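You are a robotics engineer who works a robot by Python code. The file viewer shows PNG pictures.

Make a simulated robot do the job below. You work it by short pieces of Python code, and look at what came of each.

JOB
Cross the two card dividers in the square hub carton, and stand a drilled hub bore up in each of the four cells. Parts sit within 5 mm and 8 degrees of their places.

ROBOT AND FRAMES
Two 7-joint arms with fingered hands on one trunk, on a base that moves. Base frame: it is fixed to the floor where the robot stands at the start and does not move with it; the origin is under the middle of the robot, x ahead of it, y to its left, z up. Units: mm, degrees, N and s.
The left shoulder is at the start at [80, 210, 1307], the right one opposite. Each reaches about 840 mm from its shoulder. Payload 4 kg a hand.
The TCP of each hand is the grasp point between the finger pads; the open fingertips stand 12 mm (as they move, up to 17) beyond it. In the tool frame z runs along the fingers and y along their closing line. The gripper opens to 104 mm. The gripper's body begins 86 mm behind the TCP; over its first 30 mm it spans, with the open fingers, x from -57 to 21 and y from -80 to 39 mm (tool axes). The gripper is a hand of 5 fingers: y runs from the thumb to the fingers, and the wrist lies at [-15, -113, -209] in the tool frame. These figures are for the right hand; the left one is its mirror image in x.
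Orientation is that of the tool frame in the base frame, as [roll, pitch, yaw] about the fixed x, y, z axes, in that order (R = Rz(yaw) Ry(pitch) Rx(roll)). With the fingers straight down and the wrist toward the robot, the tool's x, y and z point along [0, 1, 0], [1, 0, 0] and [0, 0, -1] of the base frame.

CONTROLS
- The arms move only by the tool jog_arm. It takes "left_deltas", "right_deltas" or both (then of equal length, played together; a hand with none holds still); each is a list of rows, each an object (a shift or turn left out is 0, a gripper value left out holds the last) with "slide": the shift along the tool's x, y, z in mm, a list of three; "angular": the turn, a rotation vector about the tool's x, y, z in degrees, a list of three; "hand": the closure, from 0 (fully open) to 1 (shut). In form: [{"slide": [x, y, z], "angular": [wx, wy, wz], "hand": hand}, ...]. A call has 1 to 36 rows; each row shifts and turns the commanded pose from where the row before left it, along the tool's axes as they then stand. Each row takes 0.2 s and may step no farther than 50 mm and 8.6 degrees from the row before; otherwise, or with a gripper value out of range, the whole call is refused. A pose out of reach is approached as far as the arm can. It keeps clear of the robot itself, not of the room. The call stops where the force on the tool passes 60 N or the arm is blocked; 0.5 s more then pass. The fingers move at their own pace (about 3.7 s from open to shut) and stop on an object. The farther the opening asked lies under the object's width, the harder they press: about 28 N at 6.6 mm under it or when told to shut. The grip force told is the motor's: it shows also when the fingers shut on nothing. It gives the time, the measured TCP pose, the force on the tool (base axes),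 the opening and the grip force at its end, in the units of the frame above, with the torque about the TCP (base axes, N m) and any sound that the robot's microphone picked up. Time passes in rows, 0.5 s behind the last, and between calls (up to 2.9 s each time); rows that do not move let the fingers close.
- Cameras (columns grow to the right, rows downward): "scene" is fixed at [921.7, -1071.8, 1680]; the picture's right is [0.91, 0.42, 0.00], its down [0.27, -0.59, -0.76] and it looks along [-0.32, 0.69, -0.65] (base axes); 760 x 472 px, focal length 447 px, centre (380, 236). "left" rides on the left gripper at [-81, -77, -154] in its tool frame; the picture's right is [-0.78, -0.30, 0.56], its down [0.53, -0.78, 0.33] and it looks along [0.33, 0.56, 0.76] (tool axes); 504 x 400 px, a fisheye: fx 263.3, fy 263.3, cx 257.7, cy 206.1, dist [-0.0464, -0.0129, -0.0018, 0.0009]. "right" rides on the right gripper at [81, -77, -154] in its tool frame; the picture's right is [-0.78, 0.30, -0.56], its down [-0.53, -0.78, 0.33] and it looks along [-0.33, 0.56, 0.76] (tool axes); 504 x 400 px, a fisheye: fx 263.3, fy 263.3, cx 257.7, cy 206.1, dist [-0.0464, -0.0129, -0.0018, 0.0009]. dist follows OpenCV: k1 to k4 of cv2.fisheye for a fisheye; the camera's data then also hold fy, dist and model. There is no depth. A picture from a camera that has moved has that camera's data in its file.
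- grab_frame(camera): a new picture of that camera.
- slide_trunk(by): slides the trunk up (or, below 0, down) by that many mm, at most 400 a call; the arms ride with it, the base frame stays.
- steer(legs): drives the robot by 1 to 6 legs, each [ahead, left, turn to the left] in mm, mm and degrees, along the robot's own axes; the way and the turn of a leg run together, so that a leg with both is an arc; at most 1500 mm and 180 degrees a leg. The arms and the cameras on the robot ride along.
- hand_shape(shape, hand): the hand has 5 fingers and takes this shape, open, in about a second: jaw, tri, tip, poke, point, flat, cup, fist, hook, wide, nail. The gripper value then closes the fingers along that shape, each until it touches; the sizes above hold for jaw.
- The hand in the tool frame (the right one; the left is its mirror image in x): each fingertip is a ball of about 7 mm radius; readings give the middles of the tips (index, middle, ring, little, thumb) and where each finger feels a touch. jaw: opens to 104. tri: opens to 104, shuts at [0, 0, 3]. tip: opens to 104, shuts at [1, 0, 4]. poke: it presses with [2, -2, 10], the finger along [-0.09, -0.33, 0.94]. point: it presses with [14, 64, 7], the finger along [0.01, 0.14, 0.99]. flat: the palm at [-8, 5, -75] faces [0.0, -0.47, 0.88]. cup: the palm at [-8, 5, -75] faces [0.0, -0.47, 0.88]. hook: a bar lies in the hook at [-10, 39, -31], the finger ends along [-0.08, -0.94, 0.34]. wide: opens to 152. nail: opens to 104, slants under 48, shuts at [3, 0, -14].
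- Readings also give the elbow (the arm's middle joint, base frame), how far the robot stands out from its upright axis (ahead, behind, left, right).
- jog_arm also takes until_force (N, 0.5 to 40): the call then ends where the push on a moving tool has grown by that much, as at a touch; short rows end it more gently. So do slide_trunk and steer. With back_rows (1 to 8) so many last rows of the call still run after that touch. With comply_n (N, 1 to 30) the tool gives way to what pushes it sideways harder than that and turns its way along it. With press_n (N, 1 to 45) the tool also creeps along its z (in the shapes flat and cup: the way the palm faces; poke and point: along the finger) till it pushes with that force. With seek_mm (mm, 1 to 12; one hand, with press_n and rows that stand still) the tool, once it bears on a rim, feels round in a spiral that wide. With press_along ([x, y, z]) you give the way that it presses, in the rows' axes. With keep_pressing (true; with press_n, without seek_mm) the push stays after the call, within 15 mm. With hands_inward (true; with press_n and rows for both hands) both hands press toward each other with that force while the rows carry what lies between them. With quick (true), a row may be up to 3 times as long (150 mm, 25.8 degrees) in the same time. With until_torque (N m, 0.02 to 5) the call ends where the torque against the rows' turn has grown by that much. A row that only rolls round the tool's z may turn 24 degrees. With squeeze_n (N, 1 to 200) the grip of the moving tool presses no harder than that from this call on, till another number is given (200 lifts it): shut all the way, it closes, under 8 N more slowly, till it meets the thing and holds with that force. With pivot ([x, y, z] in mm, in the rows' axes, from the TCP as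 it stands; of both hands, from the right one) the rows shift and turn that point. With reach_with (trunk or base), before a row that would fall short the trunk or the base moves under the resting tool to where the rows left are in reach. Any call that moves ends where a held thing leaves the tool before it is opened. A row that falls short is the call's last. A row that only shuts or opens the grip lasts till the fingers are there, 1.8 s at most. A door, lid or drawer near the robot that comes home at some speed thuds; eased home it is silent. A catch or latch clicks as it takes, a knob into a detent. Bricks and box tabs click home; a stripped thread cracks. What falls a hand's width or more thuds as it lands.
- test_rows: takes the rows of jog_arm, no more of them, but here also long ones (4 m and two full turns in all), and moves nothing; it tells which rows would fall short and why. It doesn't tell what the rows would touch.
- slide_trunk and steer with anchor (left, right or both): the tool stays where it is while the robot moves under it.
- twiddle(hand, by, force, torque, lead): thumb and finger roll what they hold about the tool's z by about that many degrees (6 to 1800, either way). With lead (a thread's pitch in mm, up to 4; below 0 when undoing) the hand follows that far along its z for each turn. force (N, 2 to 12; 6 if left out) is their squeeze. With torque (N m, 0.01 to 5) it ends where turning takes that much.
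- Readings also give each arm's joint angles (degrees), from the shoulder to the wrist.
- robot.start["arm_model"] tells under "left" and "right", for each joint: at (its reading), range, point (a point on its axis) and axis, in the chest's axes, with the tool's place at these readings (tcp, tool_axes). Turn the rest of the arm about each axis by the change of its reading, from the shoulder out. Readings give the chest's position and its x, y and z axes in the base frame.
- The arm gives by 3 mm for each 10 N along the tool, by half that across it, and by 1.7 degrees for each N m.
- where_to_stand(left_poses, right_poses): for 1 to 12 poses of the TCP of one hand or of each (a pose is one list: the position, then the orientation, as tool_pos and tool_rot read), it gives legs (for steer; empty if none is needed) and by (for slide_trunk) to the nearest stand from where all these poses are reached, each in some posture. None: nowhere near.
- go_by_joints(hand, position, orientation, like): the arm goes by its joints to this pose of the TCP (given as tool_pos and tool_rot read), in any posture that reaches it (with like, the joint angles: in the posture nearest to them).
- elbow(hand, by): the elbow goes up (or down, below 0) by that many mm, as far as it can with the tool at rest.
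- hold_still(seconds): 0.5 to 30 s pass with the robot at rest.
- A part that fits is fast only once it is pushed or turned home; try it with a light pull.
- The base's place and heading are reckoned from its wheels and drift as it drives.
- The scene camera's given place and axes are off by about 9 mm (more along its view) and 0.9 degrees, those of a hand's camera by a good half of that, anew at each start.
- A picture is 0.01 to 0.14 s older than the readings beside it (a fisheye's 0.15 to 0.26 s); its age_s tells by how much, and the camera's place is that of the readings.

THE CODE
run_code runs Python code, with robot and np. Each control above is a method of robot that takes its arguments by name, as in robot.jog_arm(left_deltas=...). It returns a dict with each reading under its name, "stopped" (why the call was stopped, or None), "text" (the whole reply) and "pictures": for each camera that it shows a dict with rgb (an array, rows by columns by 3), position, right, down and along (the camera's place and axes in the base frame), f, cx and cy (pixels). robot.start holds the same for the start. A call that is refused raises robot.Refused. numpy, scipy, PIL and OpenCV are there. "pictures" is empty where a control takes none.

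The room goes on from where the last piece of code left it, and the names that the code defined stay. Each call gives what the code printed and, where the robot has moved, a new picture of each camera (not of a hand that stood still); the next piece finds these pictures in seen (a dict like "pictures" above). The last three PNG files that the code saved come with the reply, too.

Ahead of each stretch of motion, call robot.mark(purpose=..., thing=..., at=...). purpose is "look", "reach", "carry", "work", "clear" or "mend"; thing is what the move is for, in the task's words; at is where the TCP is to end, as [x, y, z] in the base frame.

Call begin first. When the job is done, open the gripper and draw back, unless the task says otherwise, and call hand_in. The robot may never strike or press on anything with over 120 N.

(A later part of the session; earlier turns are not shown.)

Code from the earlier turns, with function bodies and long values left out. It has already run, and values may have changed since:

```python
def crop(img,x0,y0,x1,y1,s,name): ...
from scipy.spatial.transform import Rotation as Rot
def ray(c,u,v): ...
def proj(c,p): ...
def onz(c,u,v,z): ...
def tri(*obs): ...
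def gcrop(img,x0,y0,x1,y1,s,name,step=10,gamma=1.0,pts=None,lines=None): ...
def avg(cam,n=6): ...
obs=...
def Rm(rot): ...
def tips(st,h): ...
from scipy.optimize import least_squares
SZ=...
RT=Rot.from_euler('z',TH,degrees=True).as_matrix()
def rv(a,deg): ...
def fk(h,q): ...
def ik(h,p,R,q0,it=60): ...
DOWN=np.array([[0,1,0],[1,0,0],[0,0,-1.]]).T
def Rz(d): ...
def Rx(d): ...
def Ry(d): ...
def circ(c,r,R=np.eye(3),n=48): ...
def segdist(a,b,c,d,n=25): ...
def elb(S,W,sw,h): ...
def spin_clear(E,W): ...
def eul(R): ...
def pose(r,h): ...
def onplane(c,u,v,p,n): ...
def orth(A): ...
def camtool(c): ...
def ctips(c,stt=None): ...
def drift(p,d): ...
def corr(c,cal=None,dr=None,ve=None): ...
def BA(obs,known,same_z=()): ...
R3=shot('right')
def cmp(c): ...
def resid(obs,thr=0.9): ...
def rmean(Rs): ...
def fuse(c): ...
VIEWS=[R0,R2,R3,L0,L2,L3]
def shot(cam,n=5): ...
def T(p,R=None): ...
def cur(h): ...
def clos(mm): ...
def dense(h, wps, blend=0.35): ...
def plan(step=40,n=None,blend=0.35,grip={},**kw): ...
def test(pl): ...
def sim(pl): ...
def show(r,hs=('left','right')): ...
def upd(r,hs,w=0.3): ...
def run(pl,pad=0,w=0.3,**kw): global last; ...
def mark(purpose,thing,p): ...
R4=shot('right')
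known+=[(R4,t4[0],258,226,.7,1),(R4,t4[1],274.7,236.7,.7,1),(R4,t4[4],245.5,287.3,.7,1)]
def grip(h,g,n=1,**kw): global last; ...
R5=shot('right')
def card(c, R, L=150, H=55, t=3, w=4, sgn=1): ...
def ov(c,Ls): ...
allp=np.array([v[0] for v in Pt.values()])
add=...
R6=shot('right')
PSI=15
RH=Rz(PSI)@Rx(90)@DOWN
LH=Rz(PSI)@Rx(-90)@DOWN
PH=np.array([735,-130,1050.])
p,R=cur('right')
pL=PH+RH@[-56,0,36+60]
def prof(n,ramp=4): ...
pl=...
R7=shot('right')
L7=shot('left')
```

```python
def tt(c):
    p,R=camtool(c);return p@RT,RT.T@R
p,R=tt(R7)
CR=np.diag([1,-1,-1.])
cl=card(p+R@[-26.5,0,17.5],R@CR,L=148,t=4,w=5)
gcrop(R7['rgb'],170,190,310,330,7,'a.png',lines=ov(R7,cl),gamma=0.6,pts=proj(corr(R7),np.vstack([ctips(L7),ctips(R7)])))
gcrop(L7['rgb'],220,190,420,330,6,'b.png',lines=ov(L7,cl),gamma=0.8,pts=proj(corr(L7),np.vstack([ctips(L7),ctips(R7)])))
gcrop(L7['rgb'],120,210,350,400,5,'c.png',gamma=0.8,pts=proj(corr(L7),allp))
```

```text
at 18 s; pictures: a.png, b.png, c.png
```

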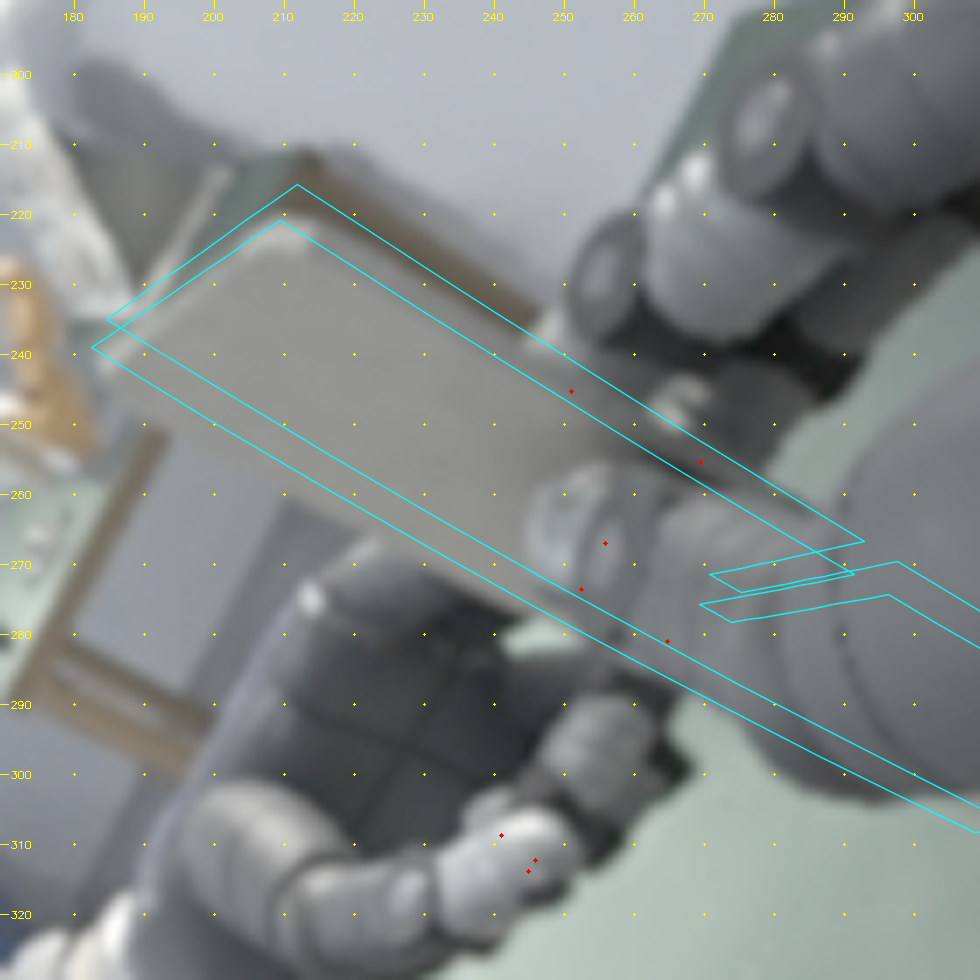

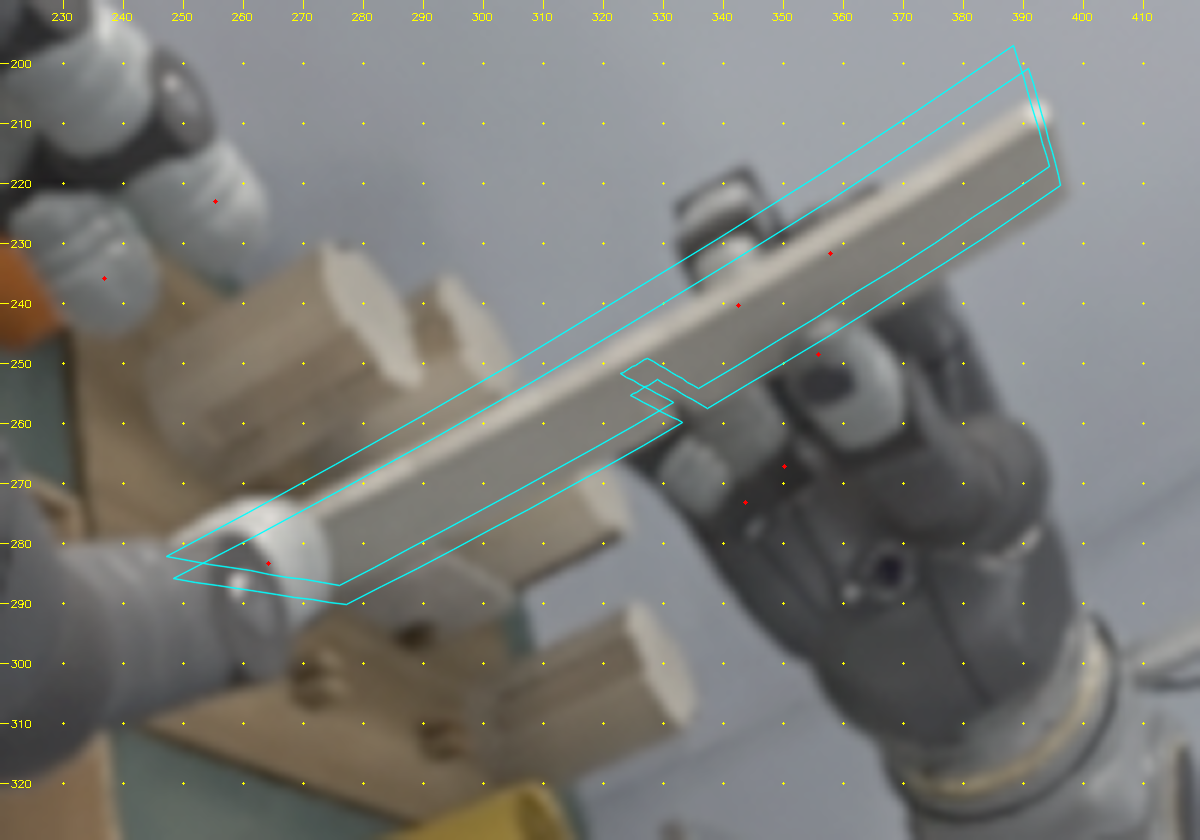

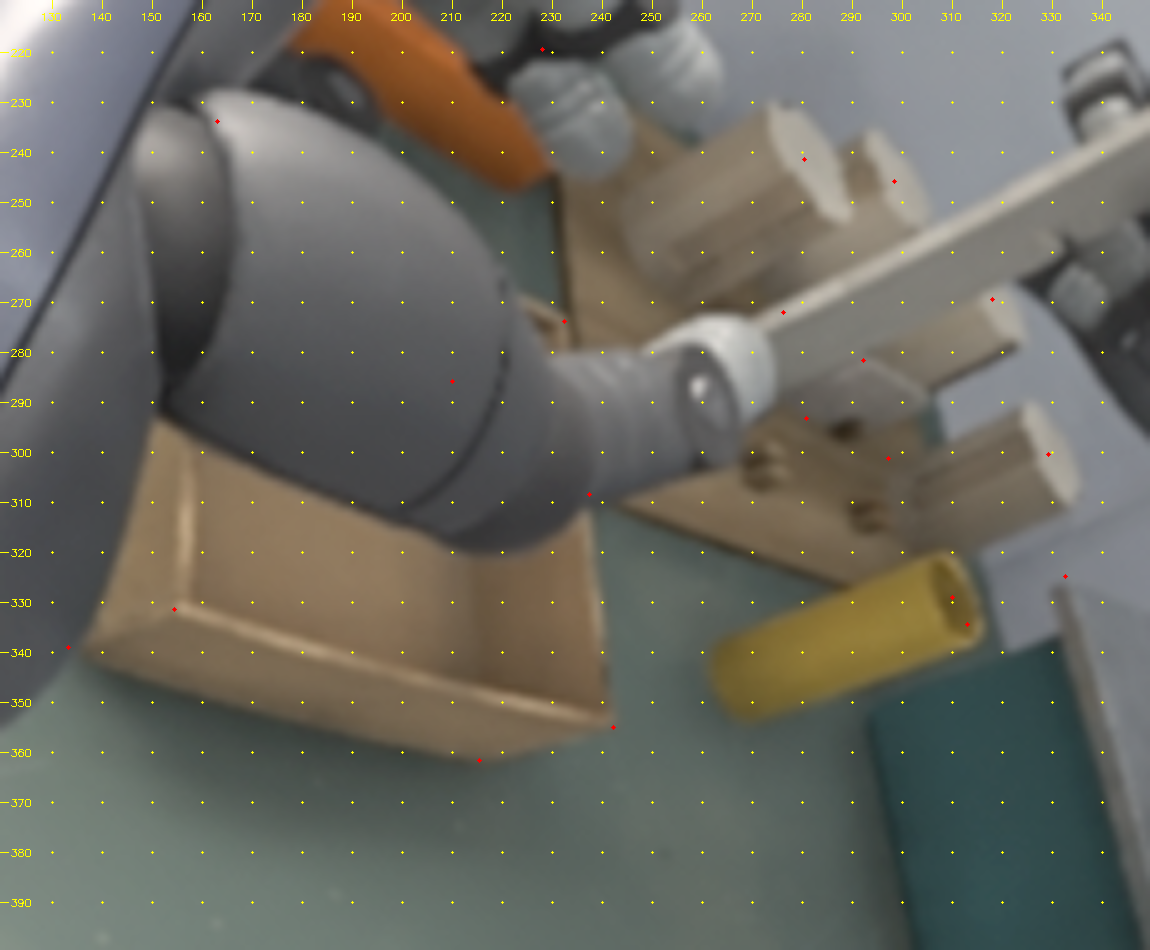

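```python
add={'NL':[(L7,154.6,331.6)],'NR':[(L7,242.3,355.3)],'NRb':[(L7,215.3,362.3)],'h1':[(L7,281,242)],'h4':[(L7,329.7,300.3)],'yeltop':[(L7,311,329.3)],'mFL':[(L7,332.7,326.5)]}
for k,v in add.items(): obs[k]=obs[k]+v
t7=ctips(L7);known+=[(L7,t7[0],255.3,225,.7,1),(L7,t7[1],237,236.5,.7,1),(L7,t7[4],264,282.8,.8,1)]
import time;t0=time.time()
CAL,DR,Pt,s=BA(obs,known,SZ);print(time.time()-t0)
print({k:v.round(2) for k,v in CAL.items()},DR, np.abs(s.fun).max(), s.cost);resid(obs)
for c in VIEWS: print(c['name'],c.get('ve',np.zeros(1)).round(2),c['dt'].round(1))
for k in ('NL','FL','FR','NR','NRb','boardNL','h1','h2','h3','h4','d1L','d2L','d1slot','d2slot'): print(k,(Pt[k][0]@RT).round(1),Pt[k][1])
from scipy.ndimage import map_coordinates,gaussian_filter1d
def samp(c,P):
    im=c['rgb'].astype(float)
    return np.stack([map_coordinates(im[...,k],[P[...,1],P[...,0]],order=1,mode='nearest') for k in range(3)],-1)
def snap(c,P,N,w=2.5):
    s=np.arange(-w-1,w+1.01,0.1);Tn=np.stack([-N[:,1],N[:,0]],1)
    I=np.mean([samp(c,P[:,None]+s[None,:,None]*N[:,None]+k*Tn[:,None]) for k in(-1,0,1)],0)
    g=np.linalg.norm(gaussian_filter1d(I,6,axis=1,order=1),axis=2);g[:,np.abs(s)>w]=0
    i=g.argmax(1);return P+s[i][:,None]*N,g.max(1)*10,np.abs(s[i])<w-0.15
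def edgepts(c,a,b,w=2.0,n=None):
    a=np.array(a,float);b=np.array(b,float);n=n or max(3,int(np.linalg.norm(b-a)/3));d=(b-a)/np.linalg.norm(b-a)
    Q,g,ok=snap(c,np.linspace(a,b,n),np.tile([-d[1],d[0]],(n,1)),w);return Q[ok]
def trays(c,Q):
    cc=corr(c);rs=[ray(cc,u,v) for u,v in Q];return rs[0][0]@RT,np.array([d for o,d in rs])@RT
def fitlines(E,p0,R0_,ex0=(),exs=(),psig=(5,5,5,5,5,5),verbose=True):
    # E: list of (view, pts, fn(extra)->(point,dir) in object frame)
    RS=[trays(c,Q) for c,Q,fn in E]
    def f(x,full=False):
        R=R0_@Rot.from_rotvec(np.radians(x[3:6])).as_matrix();p=p0+R0_@x[:3];r=[]
        for (o,D),(c,Q,fn) in zip(RS,E):
            a,d=fn(*x[6:]);a=p+R@np.array(a,float);d=R@np.array(d,float);n=np.cross(a-o,d);n/=np.linalg.norm(n)
            e=D@n*c['f'];r.append(e if full else e/0.3/np.sqrt(max(1,len(Q)/4)))
        if full: return r
        return np.concatenate(r+[x[:6]/np.array(psig),(x[6:]-ex0)/np.array(exs)])
    s=least_squares(f,np.r_[np.zeros(6),ex0],loss='soft_l1');x=s.x;sd=np.sqrt(np.diag(np.linalg.inv(s.jac.T@s.jac)))
    if verbose: print('fit',x.round(2),'sd',sd.round(2),'res',[(round(e.mean(),2),round(e.std(),2)) for e in f(x,True)])
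    return p0+R0_@x[:3],R0_@Rot.from_rotvec(np.radians(x[3:6])).as_matrix(),x[6:]
# card frame: x length, y normal, z toward slot edge
LG=lambda sy,sz:(lambda L,H,t:([0,sy*t/2,sz*H/2],[1,0,0]))
EN=lambda sx,sy:(lambda L,H,t:([sx*L/2,sy*t/2,0],[0,0,1]))
p,R=tt(R7)
E=[(L7,np.vstack([edgepts(L7,(275,270),(325,244.5)),edgepts(L7,(368,219.5),(387,208))]),LG(-1,-1)),
(L7,np.vstack([edgepts(L7,(305,275.5),(322,267)),edgepts(L7,(378,235),(395,224))]),LG(1,1)),
(L7,edgepts(L7,(394.5,211),(397,220)),EN(1,1)),
(R7,edgepts(R7,(217,222.5),(243,238)),LG(-1,1)),(R7,edgepts(R7,(189,247),(245,277)),LG(1,-1)),(R7,edgepts(R7,(193,232),(205,223)),EN(1,-1))]
pc,Rc_,ex=fitlines(E,p+R@[-26.5,0,17.5],R@CR,(148,55,4),(.3,1,.5))
print(R.T@(pc-p),np.degrees(Rot.from_matrix(R.T@Rc_@CR).as_rotvec()))
cl=card(pc,Rc_,*ex,w=5)
gcrop(R7['rgb'],170,190,310,330,7,'a.png',lines=ov(R7,cl),gamma=0.6,pts=np.vstack([e[1] for e in E[3:]]))
gcrop(L7['rgb'],260,190,410,300,7,'b.png',lines=ov(L7,cl),gamma=0.8,pts=np.vstack([e[1] for e in E[:3]]))
```

```text
10.18826937675476
{'scene': array([-10.77,   2.98,  -1.66,  -0.13,   0.57,   0.21]), 'right': array([-1.  , -3.64, -0.94, -0.57, -0.29, -0.76]), 'left': array([ 3.58,  1.03,  2.13,  0.15,  0.29, -0.06])} [-5.32593404  0.22608641  0.1751453 ] 2.713938479412299 71.93596486257286
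NL right (113.3, 77) [-1.1 -0.5]
NR right (170.5, 103) [1.  0.1]
mFL left (332.7, 326.5) [ 0.1 -1. ]
right [ 0.4   0.36  0.02 -0.03  0.03  0.07] [-1.3  1.4  1.7]
right [ 0.36  0.98 -0.48 -0.09  0.04 -0.08] [-2.3 -0.   0.4]
right [ 0.28 -0.43  0.55  0.06  0.03 -0.04] [ 0.2 -1.2  1.7]
left [-0.4   0.19  0.04 -0.07 -0.02 -0.05] [-1.3  1.  -2.1]
left [ 0.22 -0.05  0.04  0.03  0.02  0.04] [-0.6 -1.1 -3.3]
left [0.] [ 1.  -0.3 -2.2]
right [-1.04 -0.1   0.2  -0.   -0.08  0.05] [-1.   0.9  0.5]
right [-0.11  0.2  -0.54 -0.02 -0.03 -0.02] [-0.9 -1.  -0.4]
right [0.] [-2.4 -1.   0.2]
right [0.] [-0.3 -0.2 -0.3]
left [-0.12 -0.16  0.1   0.04 -0.02  0.  ] [-2.2 -1.5 -0.3]
NL [706.1 -69.6 819.2] [0.7 0.6 0.9]
FL [863.8 -69.9 819.2] [0.9 0.7 0.9]
FR [ 864.4 -228.1  819.1] [0.7 0.6 0.9]
NR [ 705.5 -227.7  819.1] [0.7 0.7 0.9]
NRb [ 706.  -225.7  760.7] [0.9 0.8 1.2]
boardNL [ 832.2 -294.4  768. ] [0.7 0.6 1.1]
h1 [ 998.5 -371.2  863.8] [1.2 0.6 1. ]
h2 [1044.1 -480.1  863.8] [1.4 0.9 1.1]
h3 [1005.  -583.3  863.8] [1.5 1.4 1.1]
h4 [ 896.1 -590.9  863.7] [1.2 1.2 1.1]
d1L [ 875.9 -388.3  823. ] [0.8 0.6 1.1]
d2L [ 936.  -388.9  823.1] [1.  0.6 1.1]
d1slot [ 876.9 -463.6  823.2] [0.9 0.8 1.1]
d2slot [ 936.8 -463.3  823.2] [1.4 1.3 1.1]
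fit [ 1.900e-01  1.130e+00  2.100e+00  3.910e+00 -1.000e-01  2.370e+00
  1.480e+02  5.404e+01  3.040e+00] sd [0.23 0.16 0.43 0.25 0.42 0.18 0.3  1.44 0.56] res [(np.float64(0.04), np.float64(0.13)), (np.float64(0.11), np.float64(0.61)), (np.float64(0.06), np.float64(0.09)), (np.float64(-0.02), np.float64(0.17)), (np.float64(0.02), np.float64(0.18)), (np.float64(-0.26), np.float64(0.55))]
[-26.31453983  -1.1345783   15.40478708] [ 3.90519604  0.09655634 -2.36851311]
at 18 s; pictures: a.png, b.png
```

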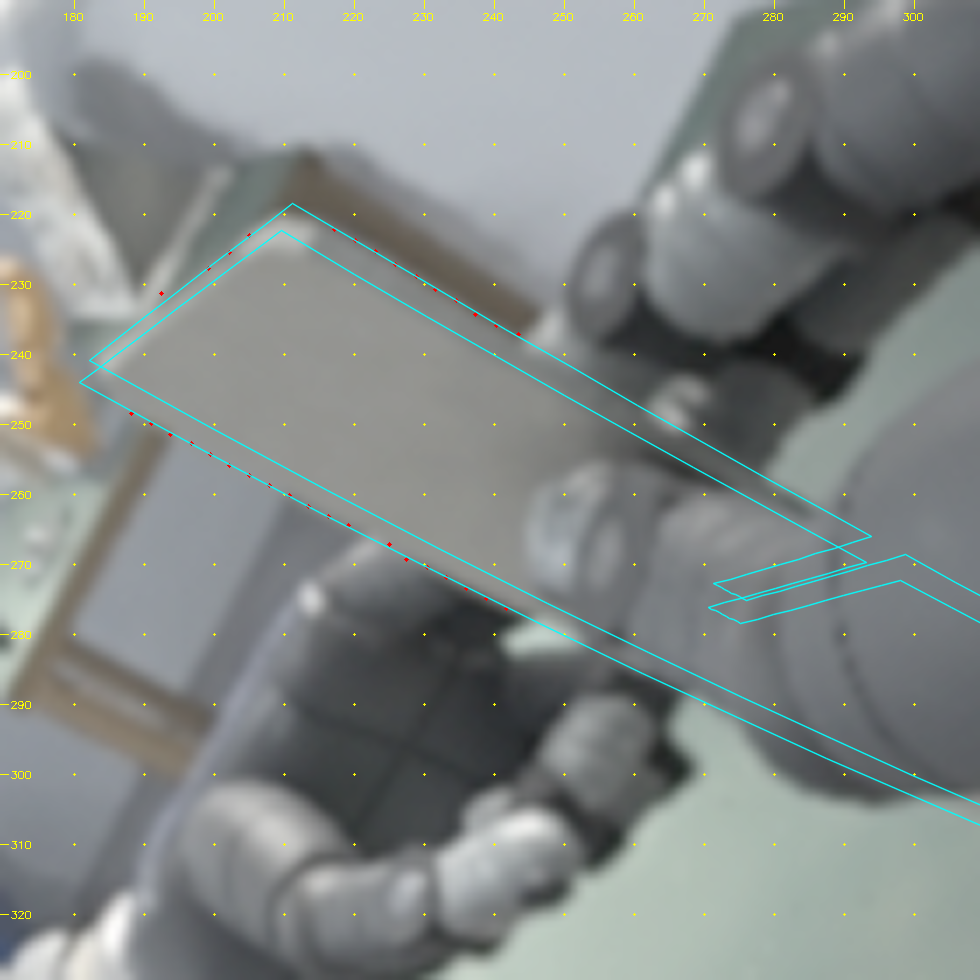

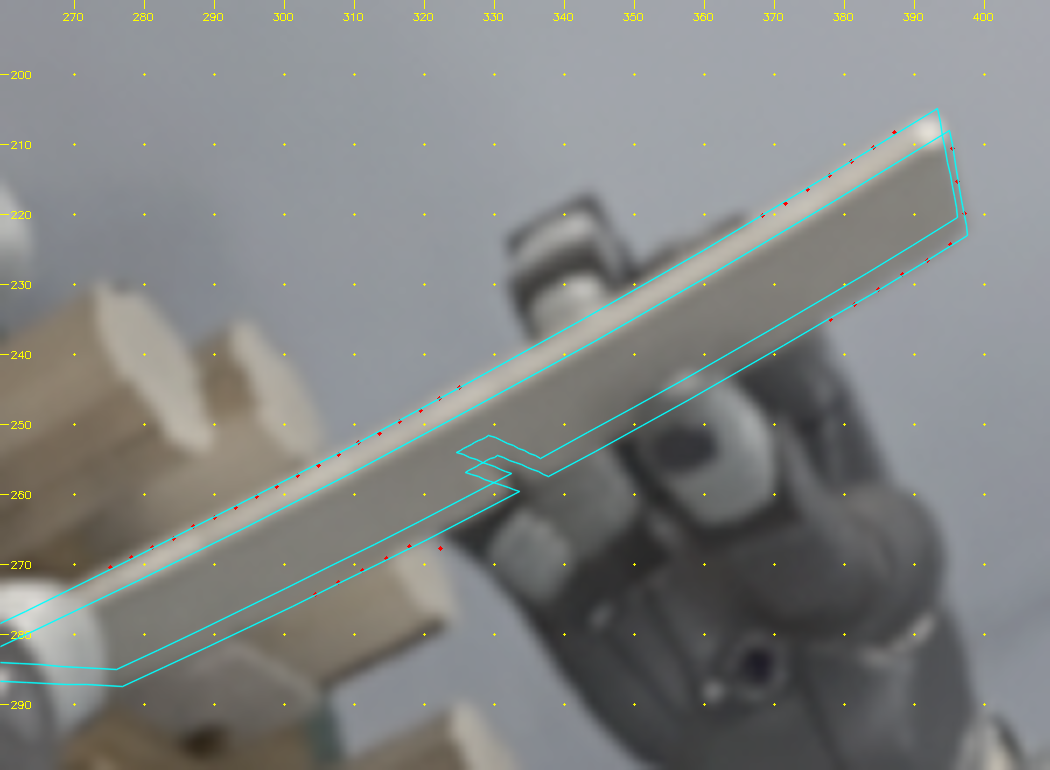

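```python
gL=pc+Rc_@[-31,0,-27+10];RL=Rc_@np.diag([-1,-1,1.])
mark('reach','card divider',gL)
pl=plan(left=[(gL-RL[:,2]*30,RL),(gL,RL)],grip={'left':clos(18)},step=18);test(pl)
r=run(pl)
L8=shot('left');R8=shot('right')
gcrop(L8['rgb'],220,130,420,330,5,'a.png',lines=ov(L8,cl),gamma=0.8)
```

```text
every row is in reach
left fingertips at the last pose, as now bent (base frame): [[751.0, 64.0, 1005.0], [752.0, 64.0, 987.0], [697.0, 100.0, 970.0], [693.0, 105.0, 958.0], [712.0, 41.0, 994.0]]
t 19.7 stopped None chest z 1217.2
left pos [724.4 -99.3 995.2] trk [725.  -99.2 994.9] drot [-0.2 -0.2 -0.2] F [-0.4 -0.1  0.2] M [ 0.    0.02 -0.01] open 16.7 gf 0.0 
   q [-27.1, 15.2, 4.0, 81.2, 83.5, -38.9, 6.4] elb [253.  36. 923.] tips [[-8.4, 16.0, 3.8], [9.7, 15.8, 3.7], [-0.1, -17.0, 3.9]]
  * right_touch [[8.6, 1.2, 3.9], [-9.1, 1.1, 2.8], None, None, [0.3, -2.1, 3.4]]
  * left joints allow a turn about the tool's z of [100.0, -170.0]
at 20 s; pictures: scene, left, a.png
```

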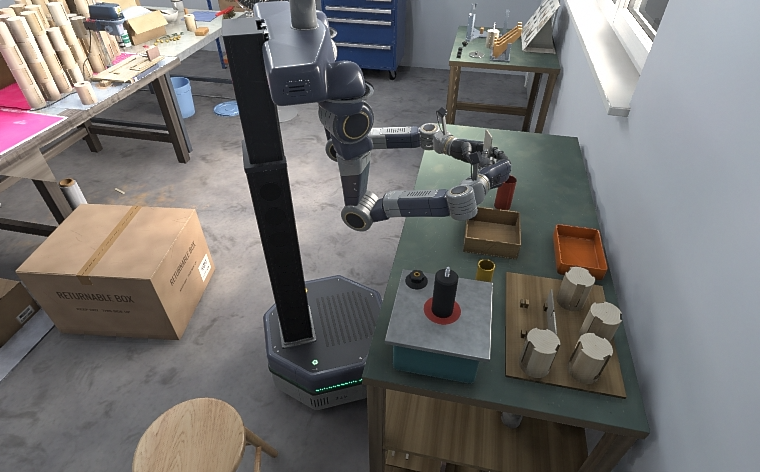

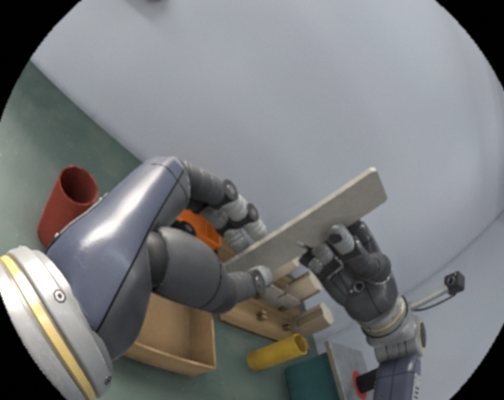

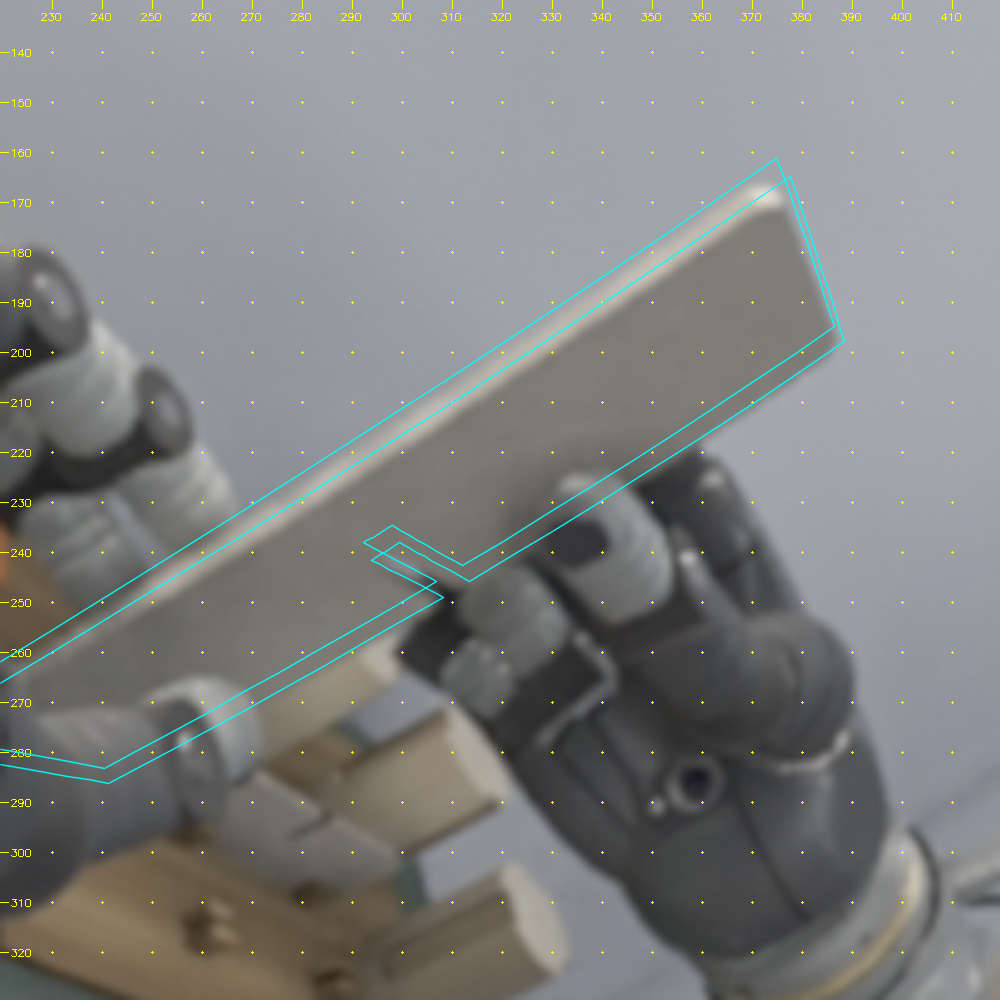

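```python
r=grip('left',1.0,n=3,squeeze_n=22)
if r['left_gripper_force']>15 and sum(t is not None for t in r.get('left_touch',[]))>=2:
    mark('clear','card divider',cur('right')[0])
    r=grip('right',clos(30))
L9=shot('left');R9=shot('right')
gcrop(L9['rgb'],220,130,420,330,5,'a.png',lines=ov(L9,cl),gamma=0.8)
```

```text
t 21.2 stopped None chest z 1217.2
left pos [724.5 -99.  994.9] trk [724.8 -99.2 995. ] drot [-0.1 -0.   0.1] F [ 0.7 -0.  -0.3] M [0.   0.   0.03] open 0.0 gf 21.5 
   q [-27.1, 15.2, 4.0, 81.2, 83.4, -38.9, 6.4] elb [253.  36. 923.] tips [[-10.2, 5.8, 4.6], [6.9, 6.2, 4.2], [-1.5, -6.3, 3.2]]
  * left_mean force [0.02, -0.03, 0.27]
  * left_touch [[-10.7, 2.0, 4.4], [7.0, 2.1, 4.1], None, None, [-1.4, -0.6, 2.9]]
  * right_mean force [-0.09, -0.27, -0.03]
  * right_touch [[7.6, -0.1, 3.1], [-9.2, 1.1, 3.1], None, None, [-1.6, -2.2, 3.5]]
  * left joints allow a turn about the tool's z of [100.0, -170.0]
t 22.9 stopped None chest z 1217.2
right pos [ 734.4 -130.  1051.3] trk [ 734.8 -129.9 1050.5] drot [0.1 0.1 0. ] F [-0.4  0.2  0.2] M [ 0.01 -0.    0.01] open 29.4 gf 0.1 
   q [-13.9, 10.0, 52.6, 103.4, 78.8, -82.0, 19.5] elb [ 410. -293.  922.] tips [[8.2, 22.3, 3.4], [-8.6, 21.9, 4.4], [-0.1, -23.3, 3.0]]
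  * left_mean force [0.12, -0.22, 0.1]
  * left_touch [[-5.5, 3.2, 3.7], [8.2, 1.1, 3.3], None, None, [0.2, -0.9, 2.6]]
  * right_mean force [0.03, 0.11, -0.03]
  * right joints allow a turn about the tool's z of [180.0, -100.0]
at 23 s; pictures: scene, right, left, a.png
```

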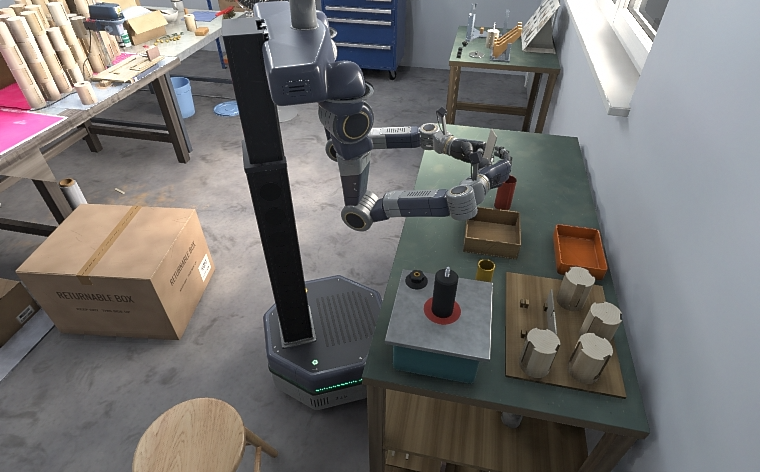

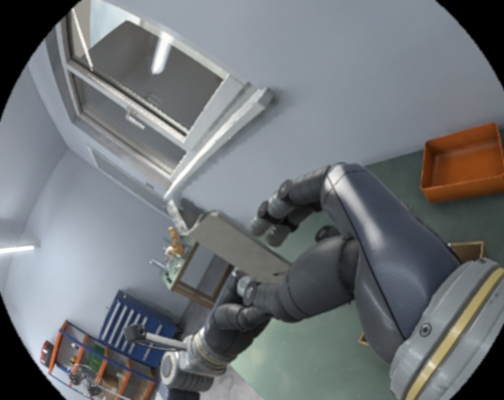

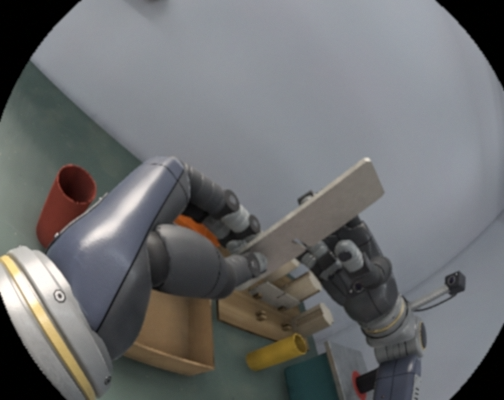

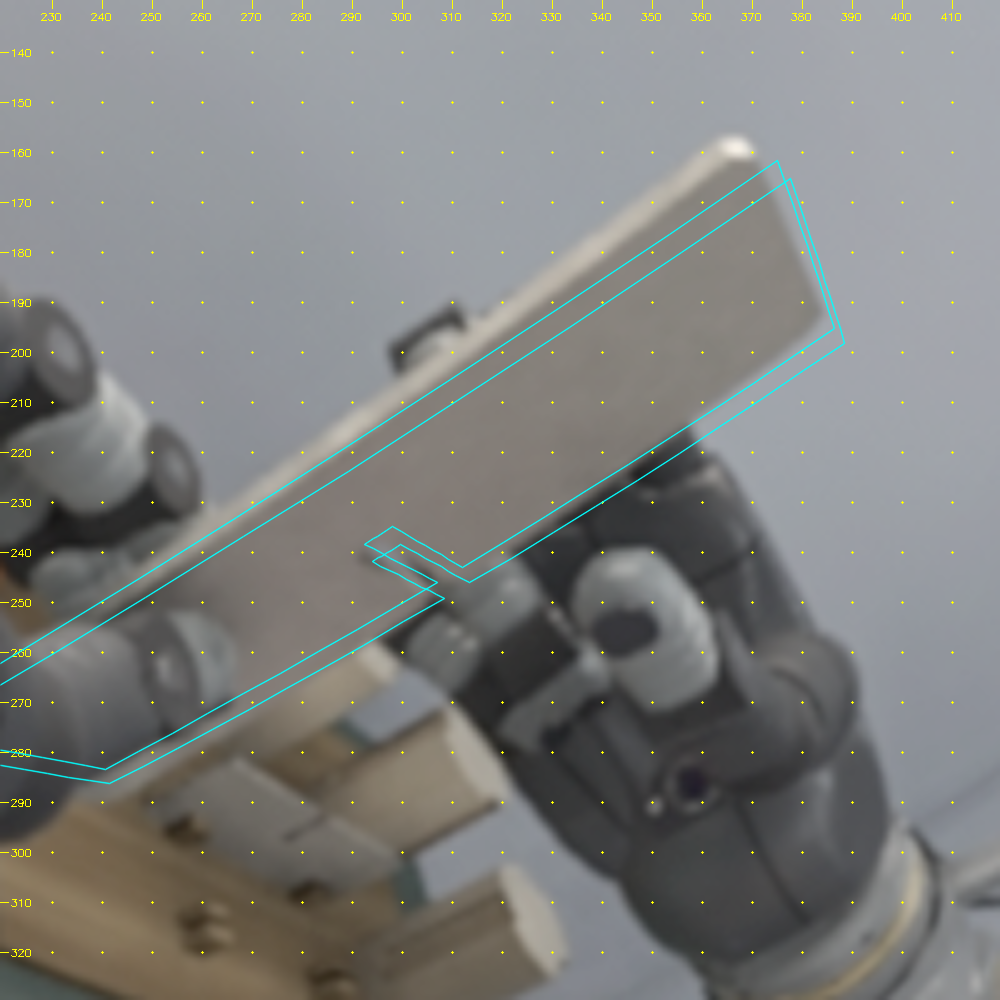

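```python
gcrop(R9['rgb'],170,190,310,330,7,'a.png',gamma=0.7)
gcrop(L9['rgb'],270,220,330,270,16,'b.png',gamma=0.8,step=5)
gcrop(L8['rgb'],270,220,330,270,16,'c.png',gamma=0.8,step=5)
```

```text
at 23 s; pictures: a.png, b.png, c.png
```

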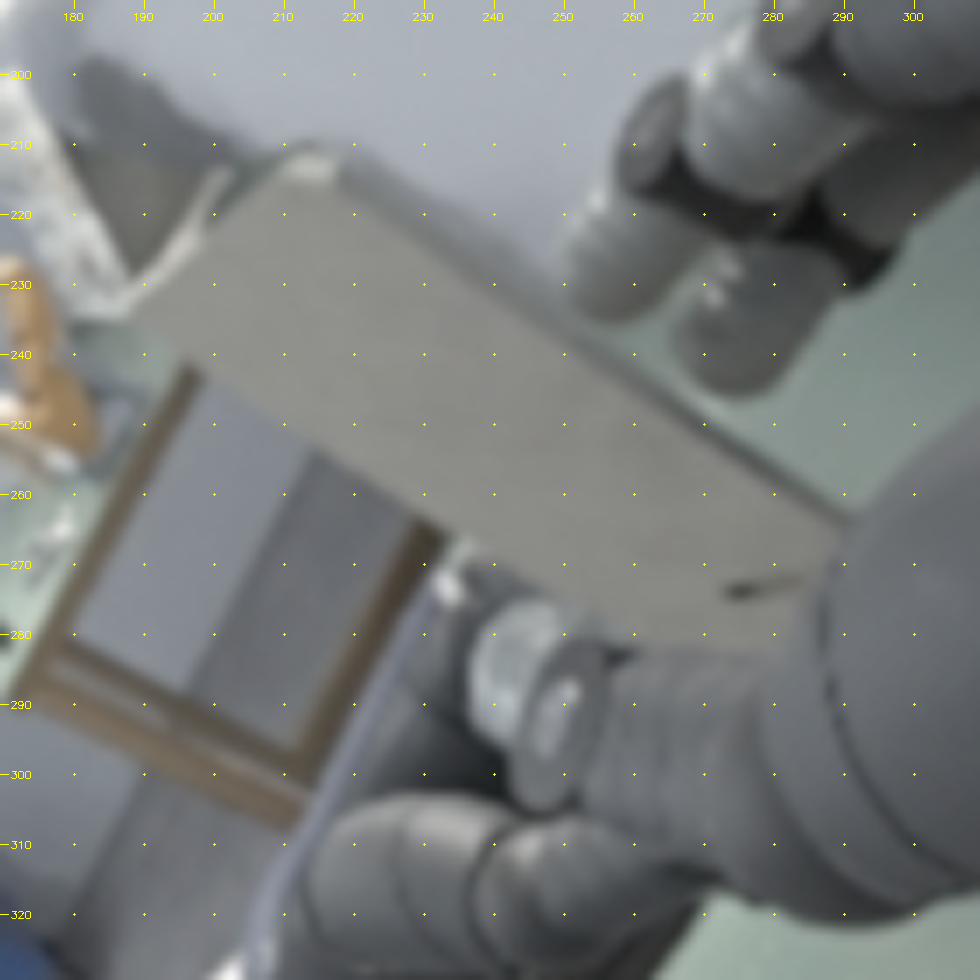

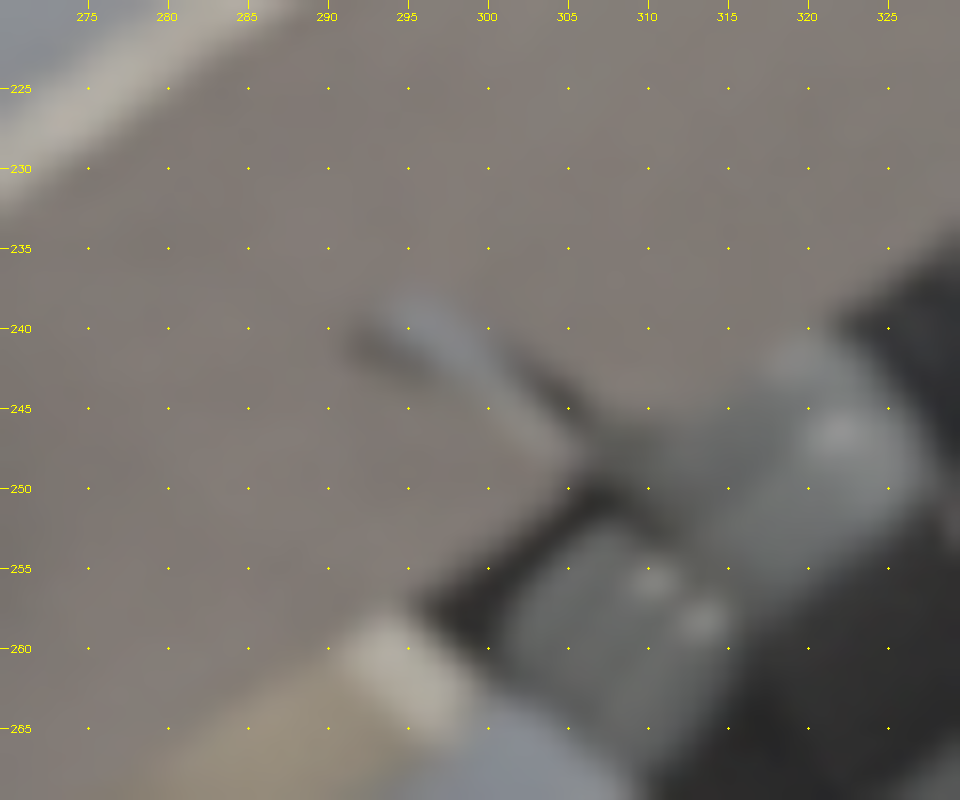

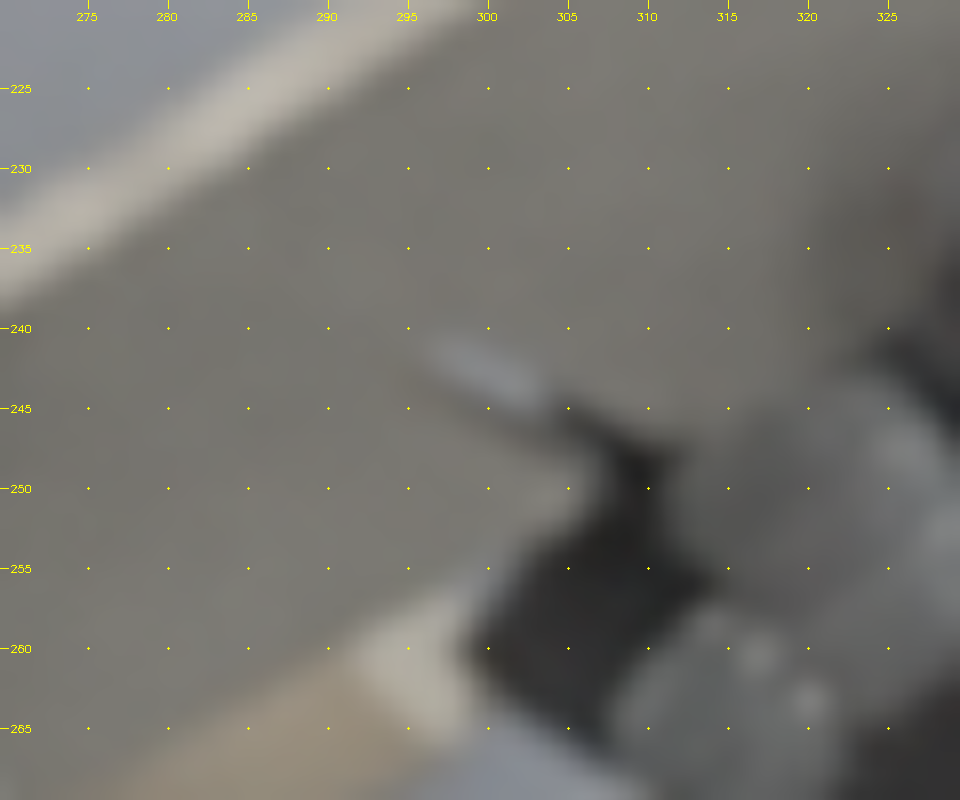

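```python
SLc=lambda sy:(lambda L,H,t:([0,sy*t/2,0],[0,0,1]))
E=[(L9,np.vstack([edgepts(L9,(264,230.5),(295,208)),edgepts(L9,(318,191),(360,159))]),LG(-1,-1)),
(L9,np.vstack([edgepts(L9,(264,235.5),(295,212.5),w=1.5),edgepts(L9,(318,195.5),(360,164),w=1.5)]),LG(1,-1)),
(L9,np.vstack([edgepts(L9,(296,256.5),(303,252)),edgepts(L9,(324,238),(356,215.5)),edgepts(L9,(362,211),(381,198))]),LG(1,1)),
(L9,edgepts(L9,(373.5,166),(383,188)),EN(1,1)),(L9,np.array([[293.3,239.3]]),SLc(1)),
(R9,np.vstack([edgepts(R9,(226,214.5),(246,229.5)),edgepts(R9,(256,238),(288,262))]),LG(-1,1)),(R9,edgepts(R9,(200,244),(246,274)),LG(1,-1)),(R9,edgepts(R9,(201,219),(209,212)),EN(1,-1))]
pA,RA,ex=fitlines(E,pc,Rc_,(148,55,3.3),(3,1,.5))
p,R=tt(L9);A_in=(R.T@(pA-p),R.T@RA);print(A_in[0],np.degrees(Rot.from_matrix(A_in[1]@np.diag([-1,-1,1.])).as_rotvec()))
cl=card(pA,RA,*ex,w=4.5)
gcrop(R9['rgb'],170,190,310,330,7,'a.png',lines=ov(R9,cl),gamma=0.6,pts=np.vstack([e[1] for e in E if e[0] is R9]))
gcrop(L9['rgb'],230,145,400,295,7,'b.png',lines=ov(L9,cl),gamma=0.8,pts=np.vstack([e[1] for e in E if e[0] is L9]))
gcrop(L9['rgb'],120,250,350,400,5,'c.png',gamma=0.8,pts=proj(corr(L9),allp))
```

```text
fit [-1.8000e+00 -1.1800e+00 -4.0000e-02 -2.7400e+00 -2.8100e+00 -5.3800e+00
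  1.5152e+02  5.4420e+01  3.2400e+00] sd [0.25 0.16 0.28 0.18 0.36 0.22 0.64 0.35 0.16] res [(np.float64(0.02), np.float64(0.17)), (np.float64(0.0), np.float64(0.06)), (np.float64(-0.03), np.float64(0.35)), (np.float64(0.12), np.float64(0.96)), (np.float64(0.04), np.float64(0.0)), (np.float64(0.07), np.float64(0.97)), (np.float64(-0.1), np.float64(0.59)), (np.float64(-0.13), np.float64(0.62))]
[-28.2990242    1.60375152  15.65003246] [ 2.49716019  2.94497774 -5.51620563]
at 23 s; pictures: a.png, b.png, c.png
```

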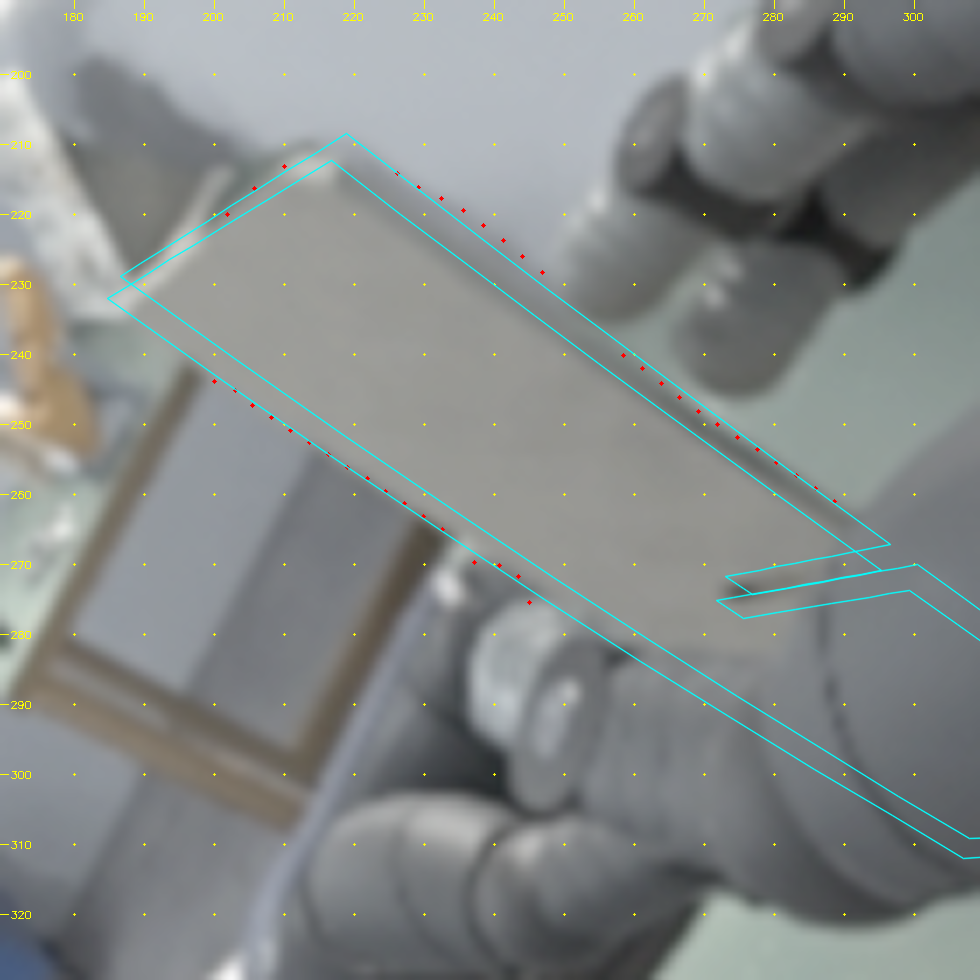

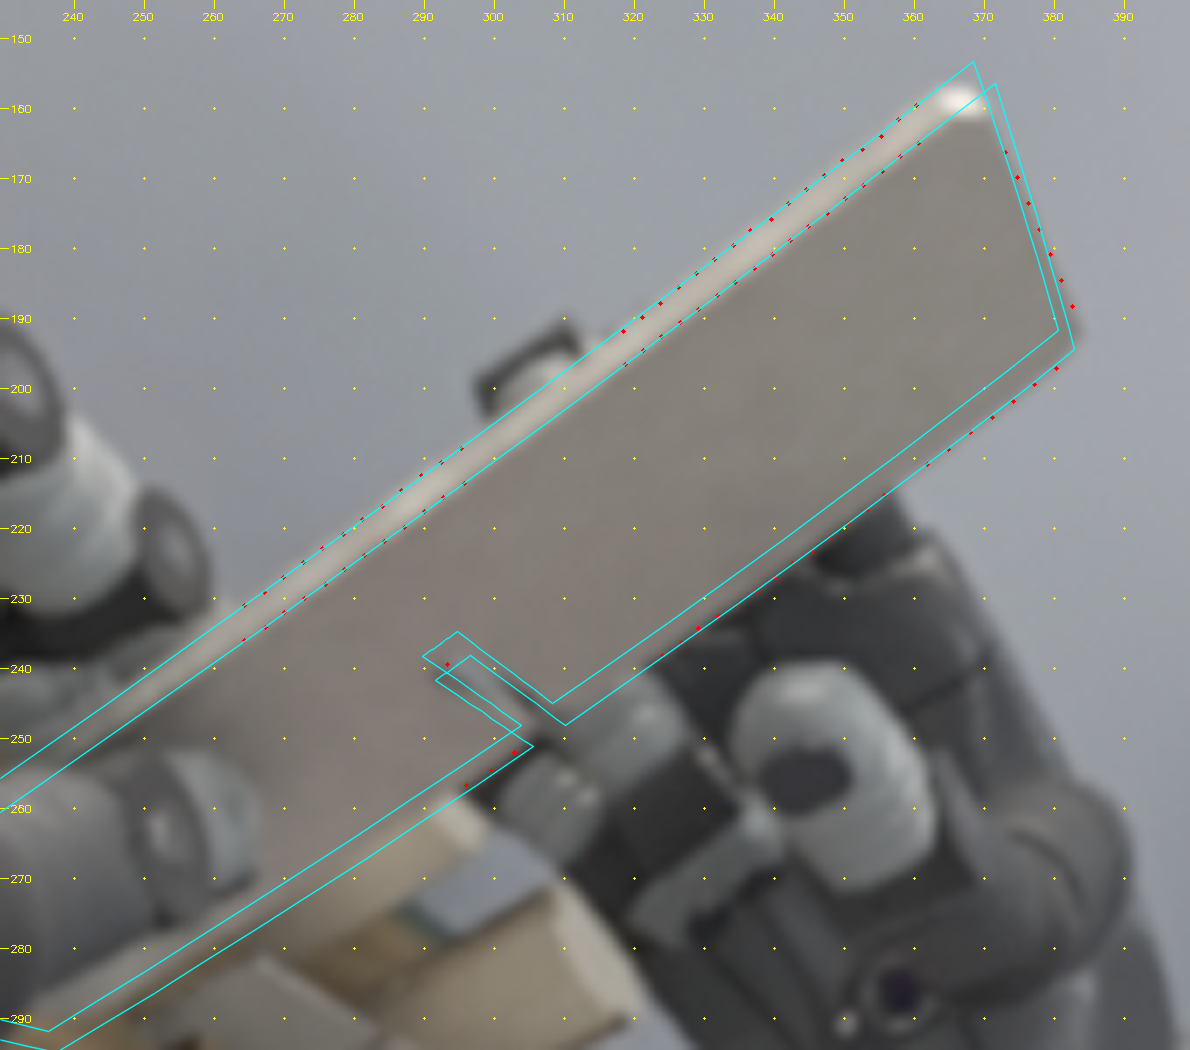

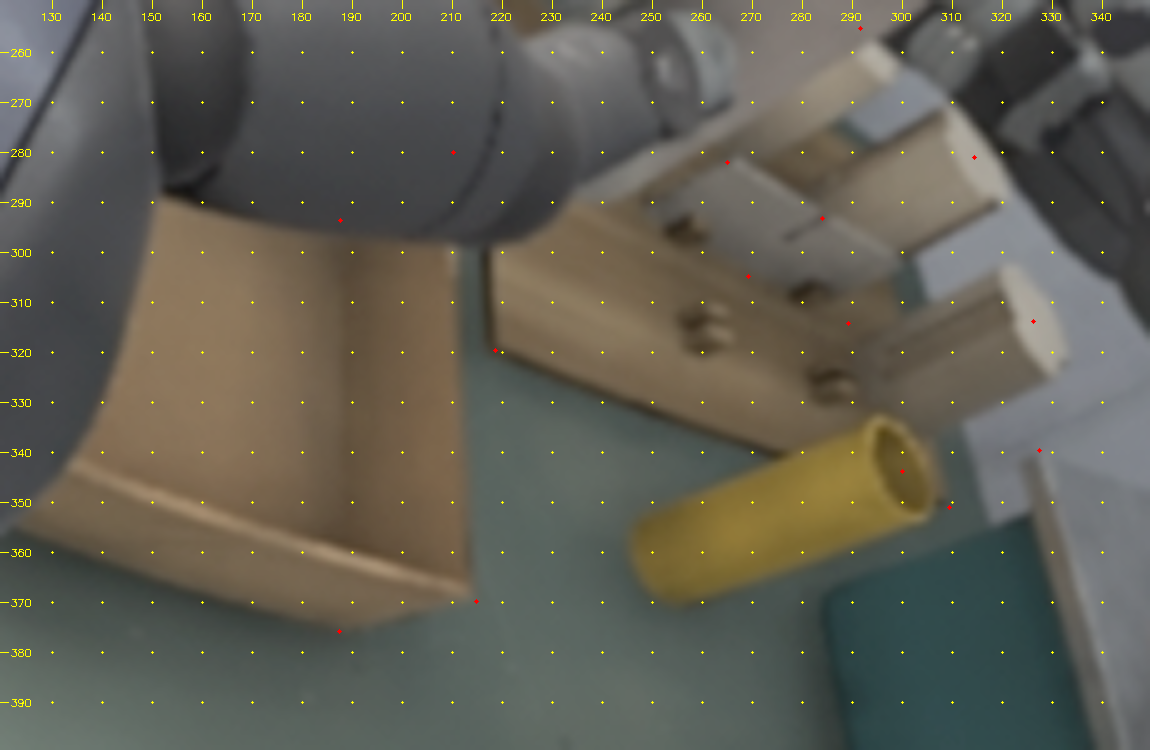

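```python
def fitlines(E,p0,R0_,ex0=(),exs=(),psig=(5,5,5,5,5,5),verbose=True,vs=1.5):
    RS=[trays(c,Q) for c,Q,fn in E];ids=list(dict.fromkeys(id(e[0]) for e in E));ne=len(ex0);nv=len(ids)-1
    def f(x,full=False):
        R=R0_@Rot.from_rotvec(np.radians(x[3:6])).as_matrix();p=p0+R0_@x[:3];r=[];V=np.r_[0,0,0,x[6+ne:]].reshape(-1,3)
        for (o,D),(c,Q,fn) in zip(RS,E):
            a,d=fn(*x[6:6+ne]);a=p+R@np.array(a,float);d=R@np.array(d,float);n=np.cross(a-o-V[ids.index(id(c))],d);n/=np.linalg.norm(n)
            e=D@n*c['f'];r.append(e if full else e/0.25/np.sqrt(max(1,len(Q)/5)))
        if full: return r
        return np.concatenate(r+[x[:6]/np.array(psig),(x[6:6+ne]-ex0)/np.array(exs),x[6+ne:]/vs])
    s=least_squares(f,np.r_[np.zeros(6),ex0,np.zeros(3*nv)],loss='soft_l1');x=s.x;sd=np.sqrt(np.diag(np.linalg.inv(s.jac.T@s.jac)))
    if verbose: print('fit',x.round(2).tolist(),'\n sd',sd.round(2).tolist(),'\n res',[(round(float(e.mean()),2),round(float(e.std()),2)) for e in f(x,True)])
    return p0+R0_@x[:3],R0_@Rot.from_rotvec(np.radians(x[3:6])).as_matrix(),x[6:6+ne]
pA,RA,ex=fitlines(E,pc,Rc_,(148,55,3.3),(3,1,.5))
p,R=tt(L9);A_in=(R.T@(pA-p),R.T@RA);print(A_in[0],np.degrees(Rot.from_matrix(A_in[1]@np.diag([-1,-1,1.])).as_rotvec()))
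# carton rim from R3: outer and inner edges
def cart_lines(c,S=158,w=3.5,H=58,fl=3.5,yaw=0):
    def sq(s,z):
        o=np.array([[-1,-1],[1,-1],[1,1],[-1,1],[-1,-1]])*s/2;o=np.vstack([np.linspace(a,b,16) for a,b in zip(o,o[1:])])
        return np.array(c)+np.c_[o,np.full(len(o),z)]@Rz(yaw).T
    return [sq(S,0),sq(S-2*w,0),sq(S-2*w,-H+fl)]
CC=np.array([785,-148.8,819.2])
gcrop(R3['rgb'],110,140,275,305,6,'a.png',lines=ov(R3,cart_lines(CC)),gamma=0.7)
gcrop(R5['rgb'],0,85,50,160,14,'b.png',lines=ov(R5,cart_lines(CC)),gamma=0.7)
```

```text
fit [-1.83, -1.21, -0.01, -2.77, -2.77, -5.31, 151.15, 54.4, 3.23, -0.03, 0.01, -0.47] 
 sd [0.5, 0.7, 1.42, 0.31, 0.3, 0.18, 1.41, 0.37, 0.13, 1.37, 1.45, 0.38] 
 res [(0.01, 0.17), (0.0, 0.06), (-0.05, 0.32), (-0.12, 0.94), (0.03, 0.0), (0.14, 0.99), (-0.1, 0.59), (0.18, 0.61)]
[-28.27200058   1.6313046   15.67136501] [ 2.52683265  2.90926933 -5.44344697]
at 23 s; pictures: a.png, b.png
```

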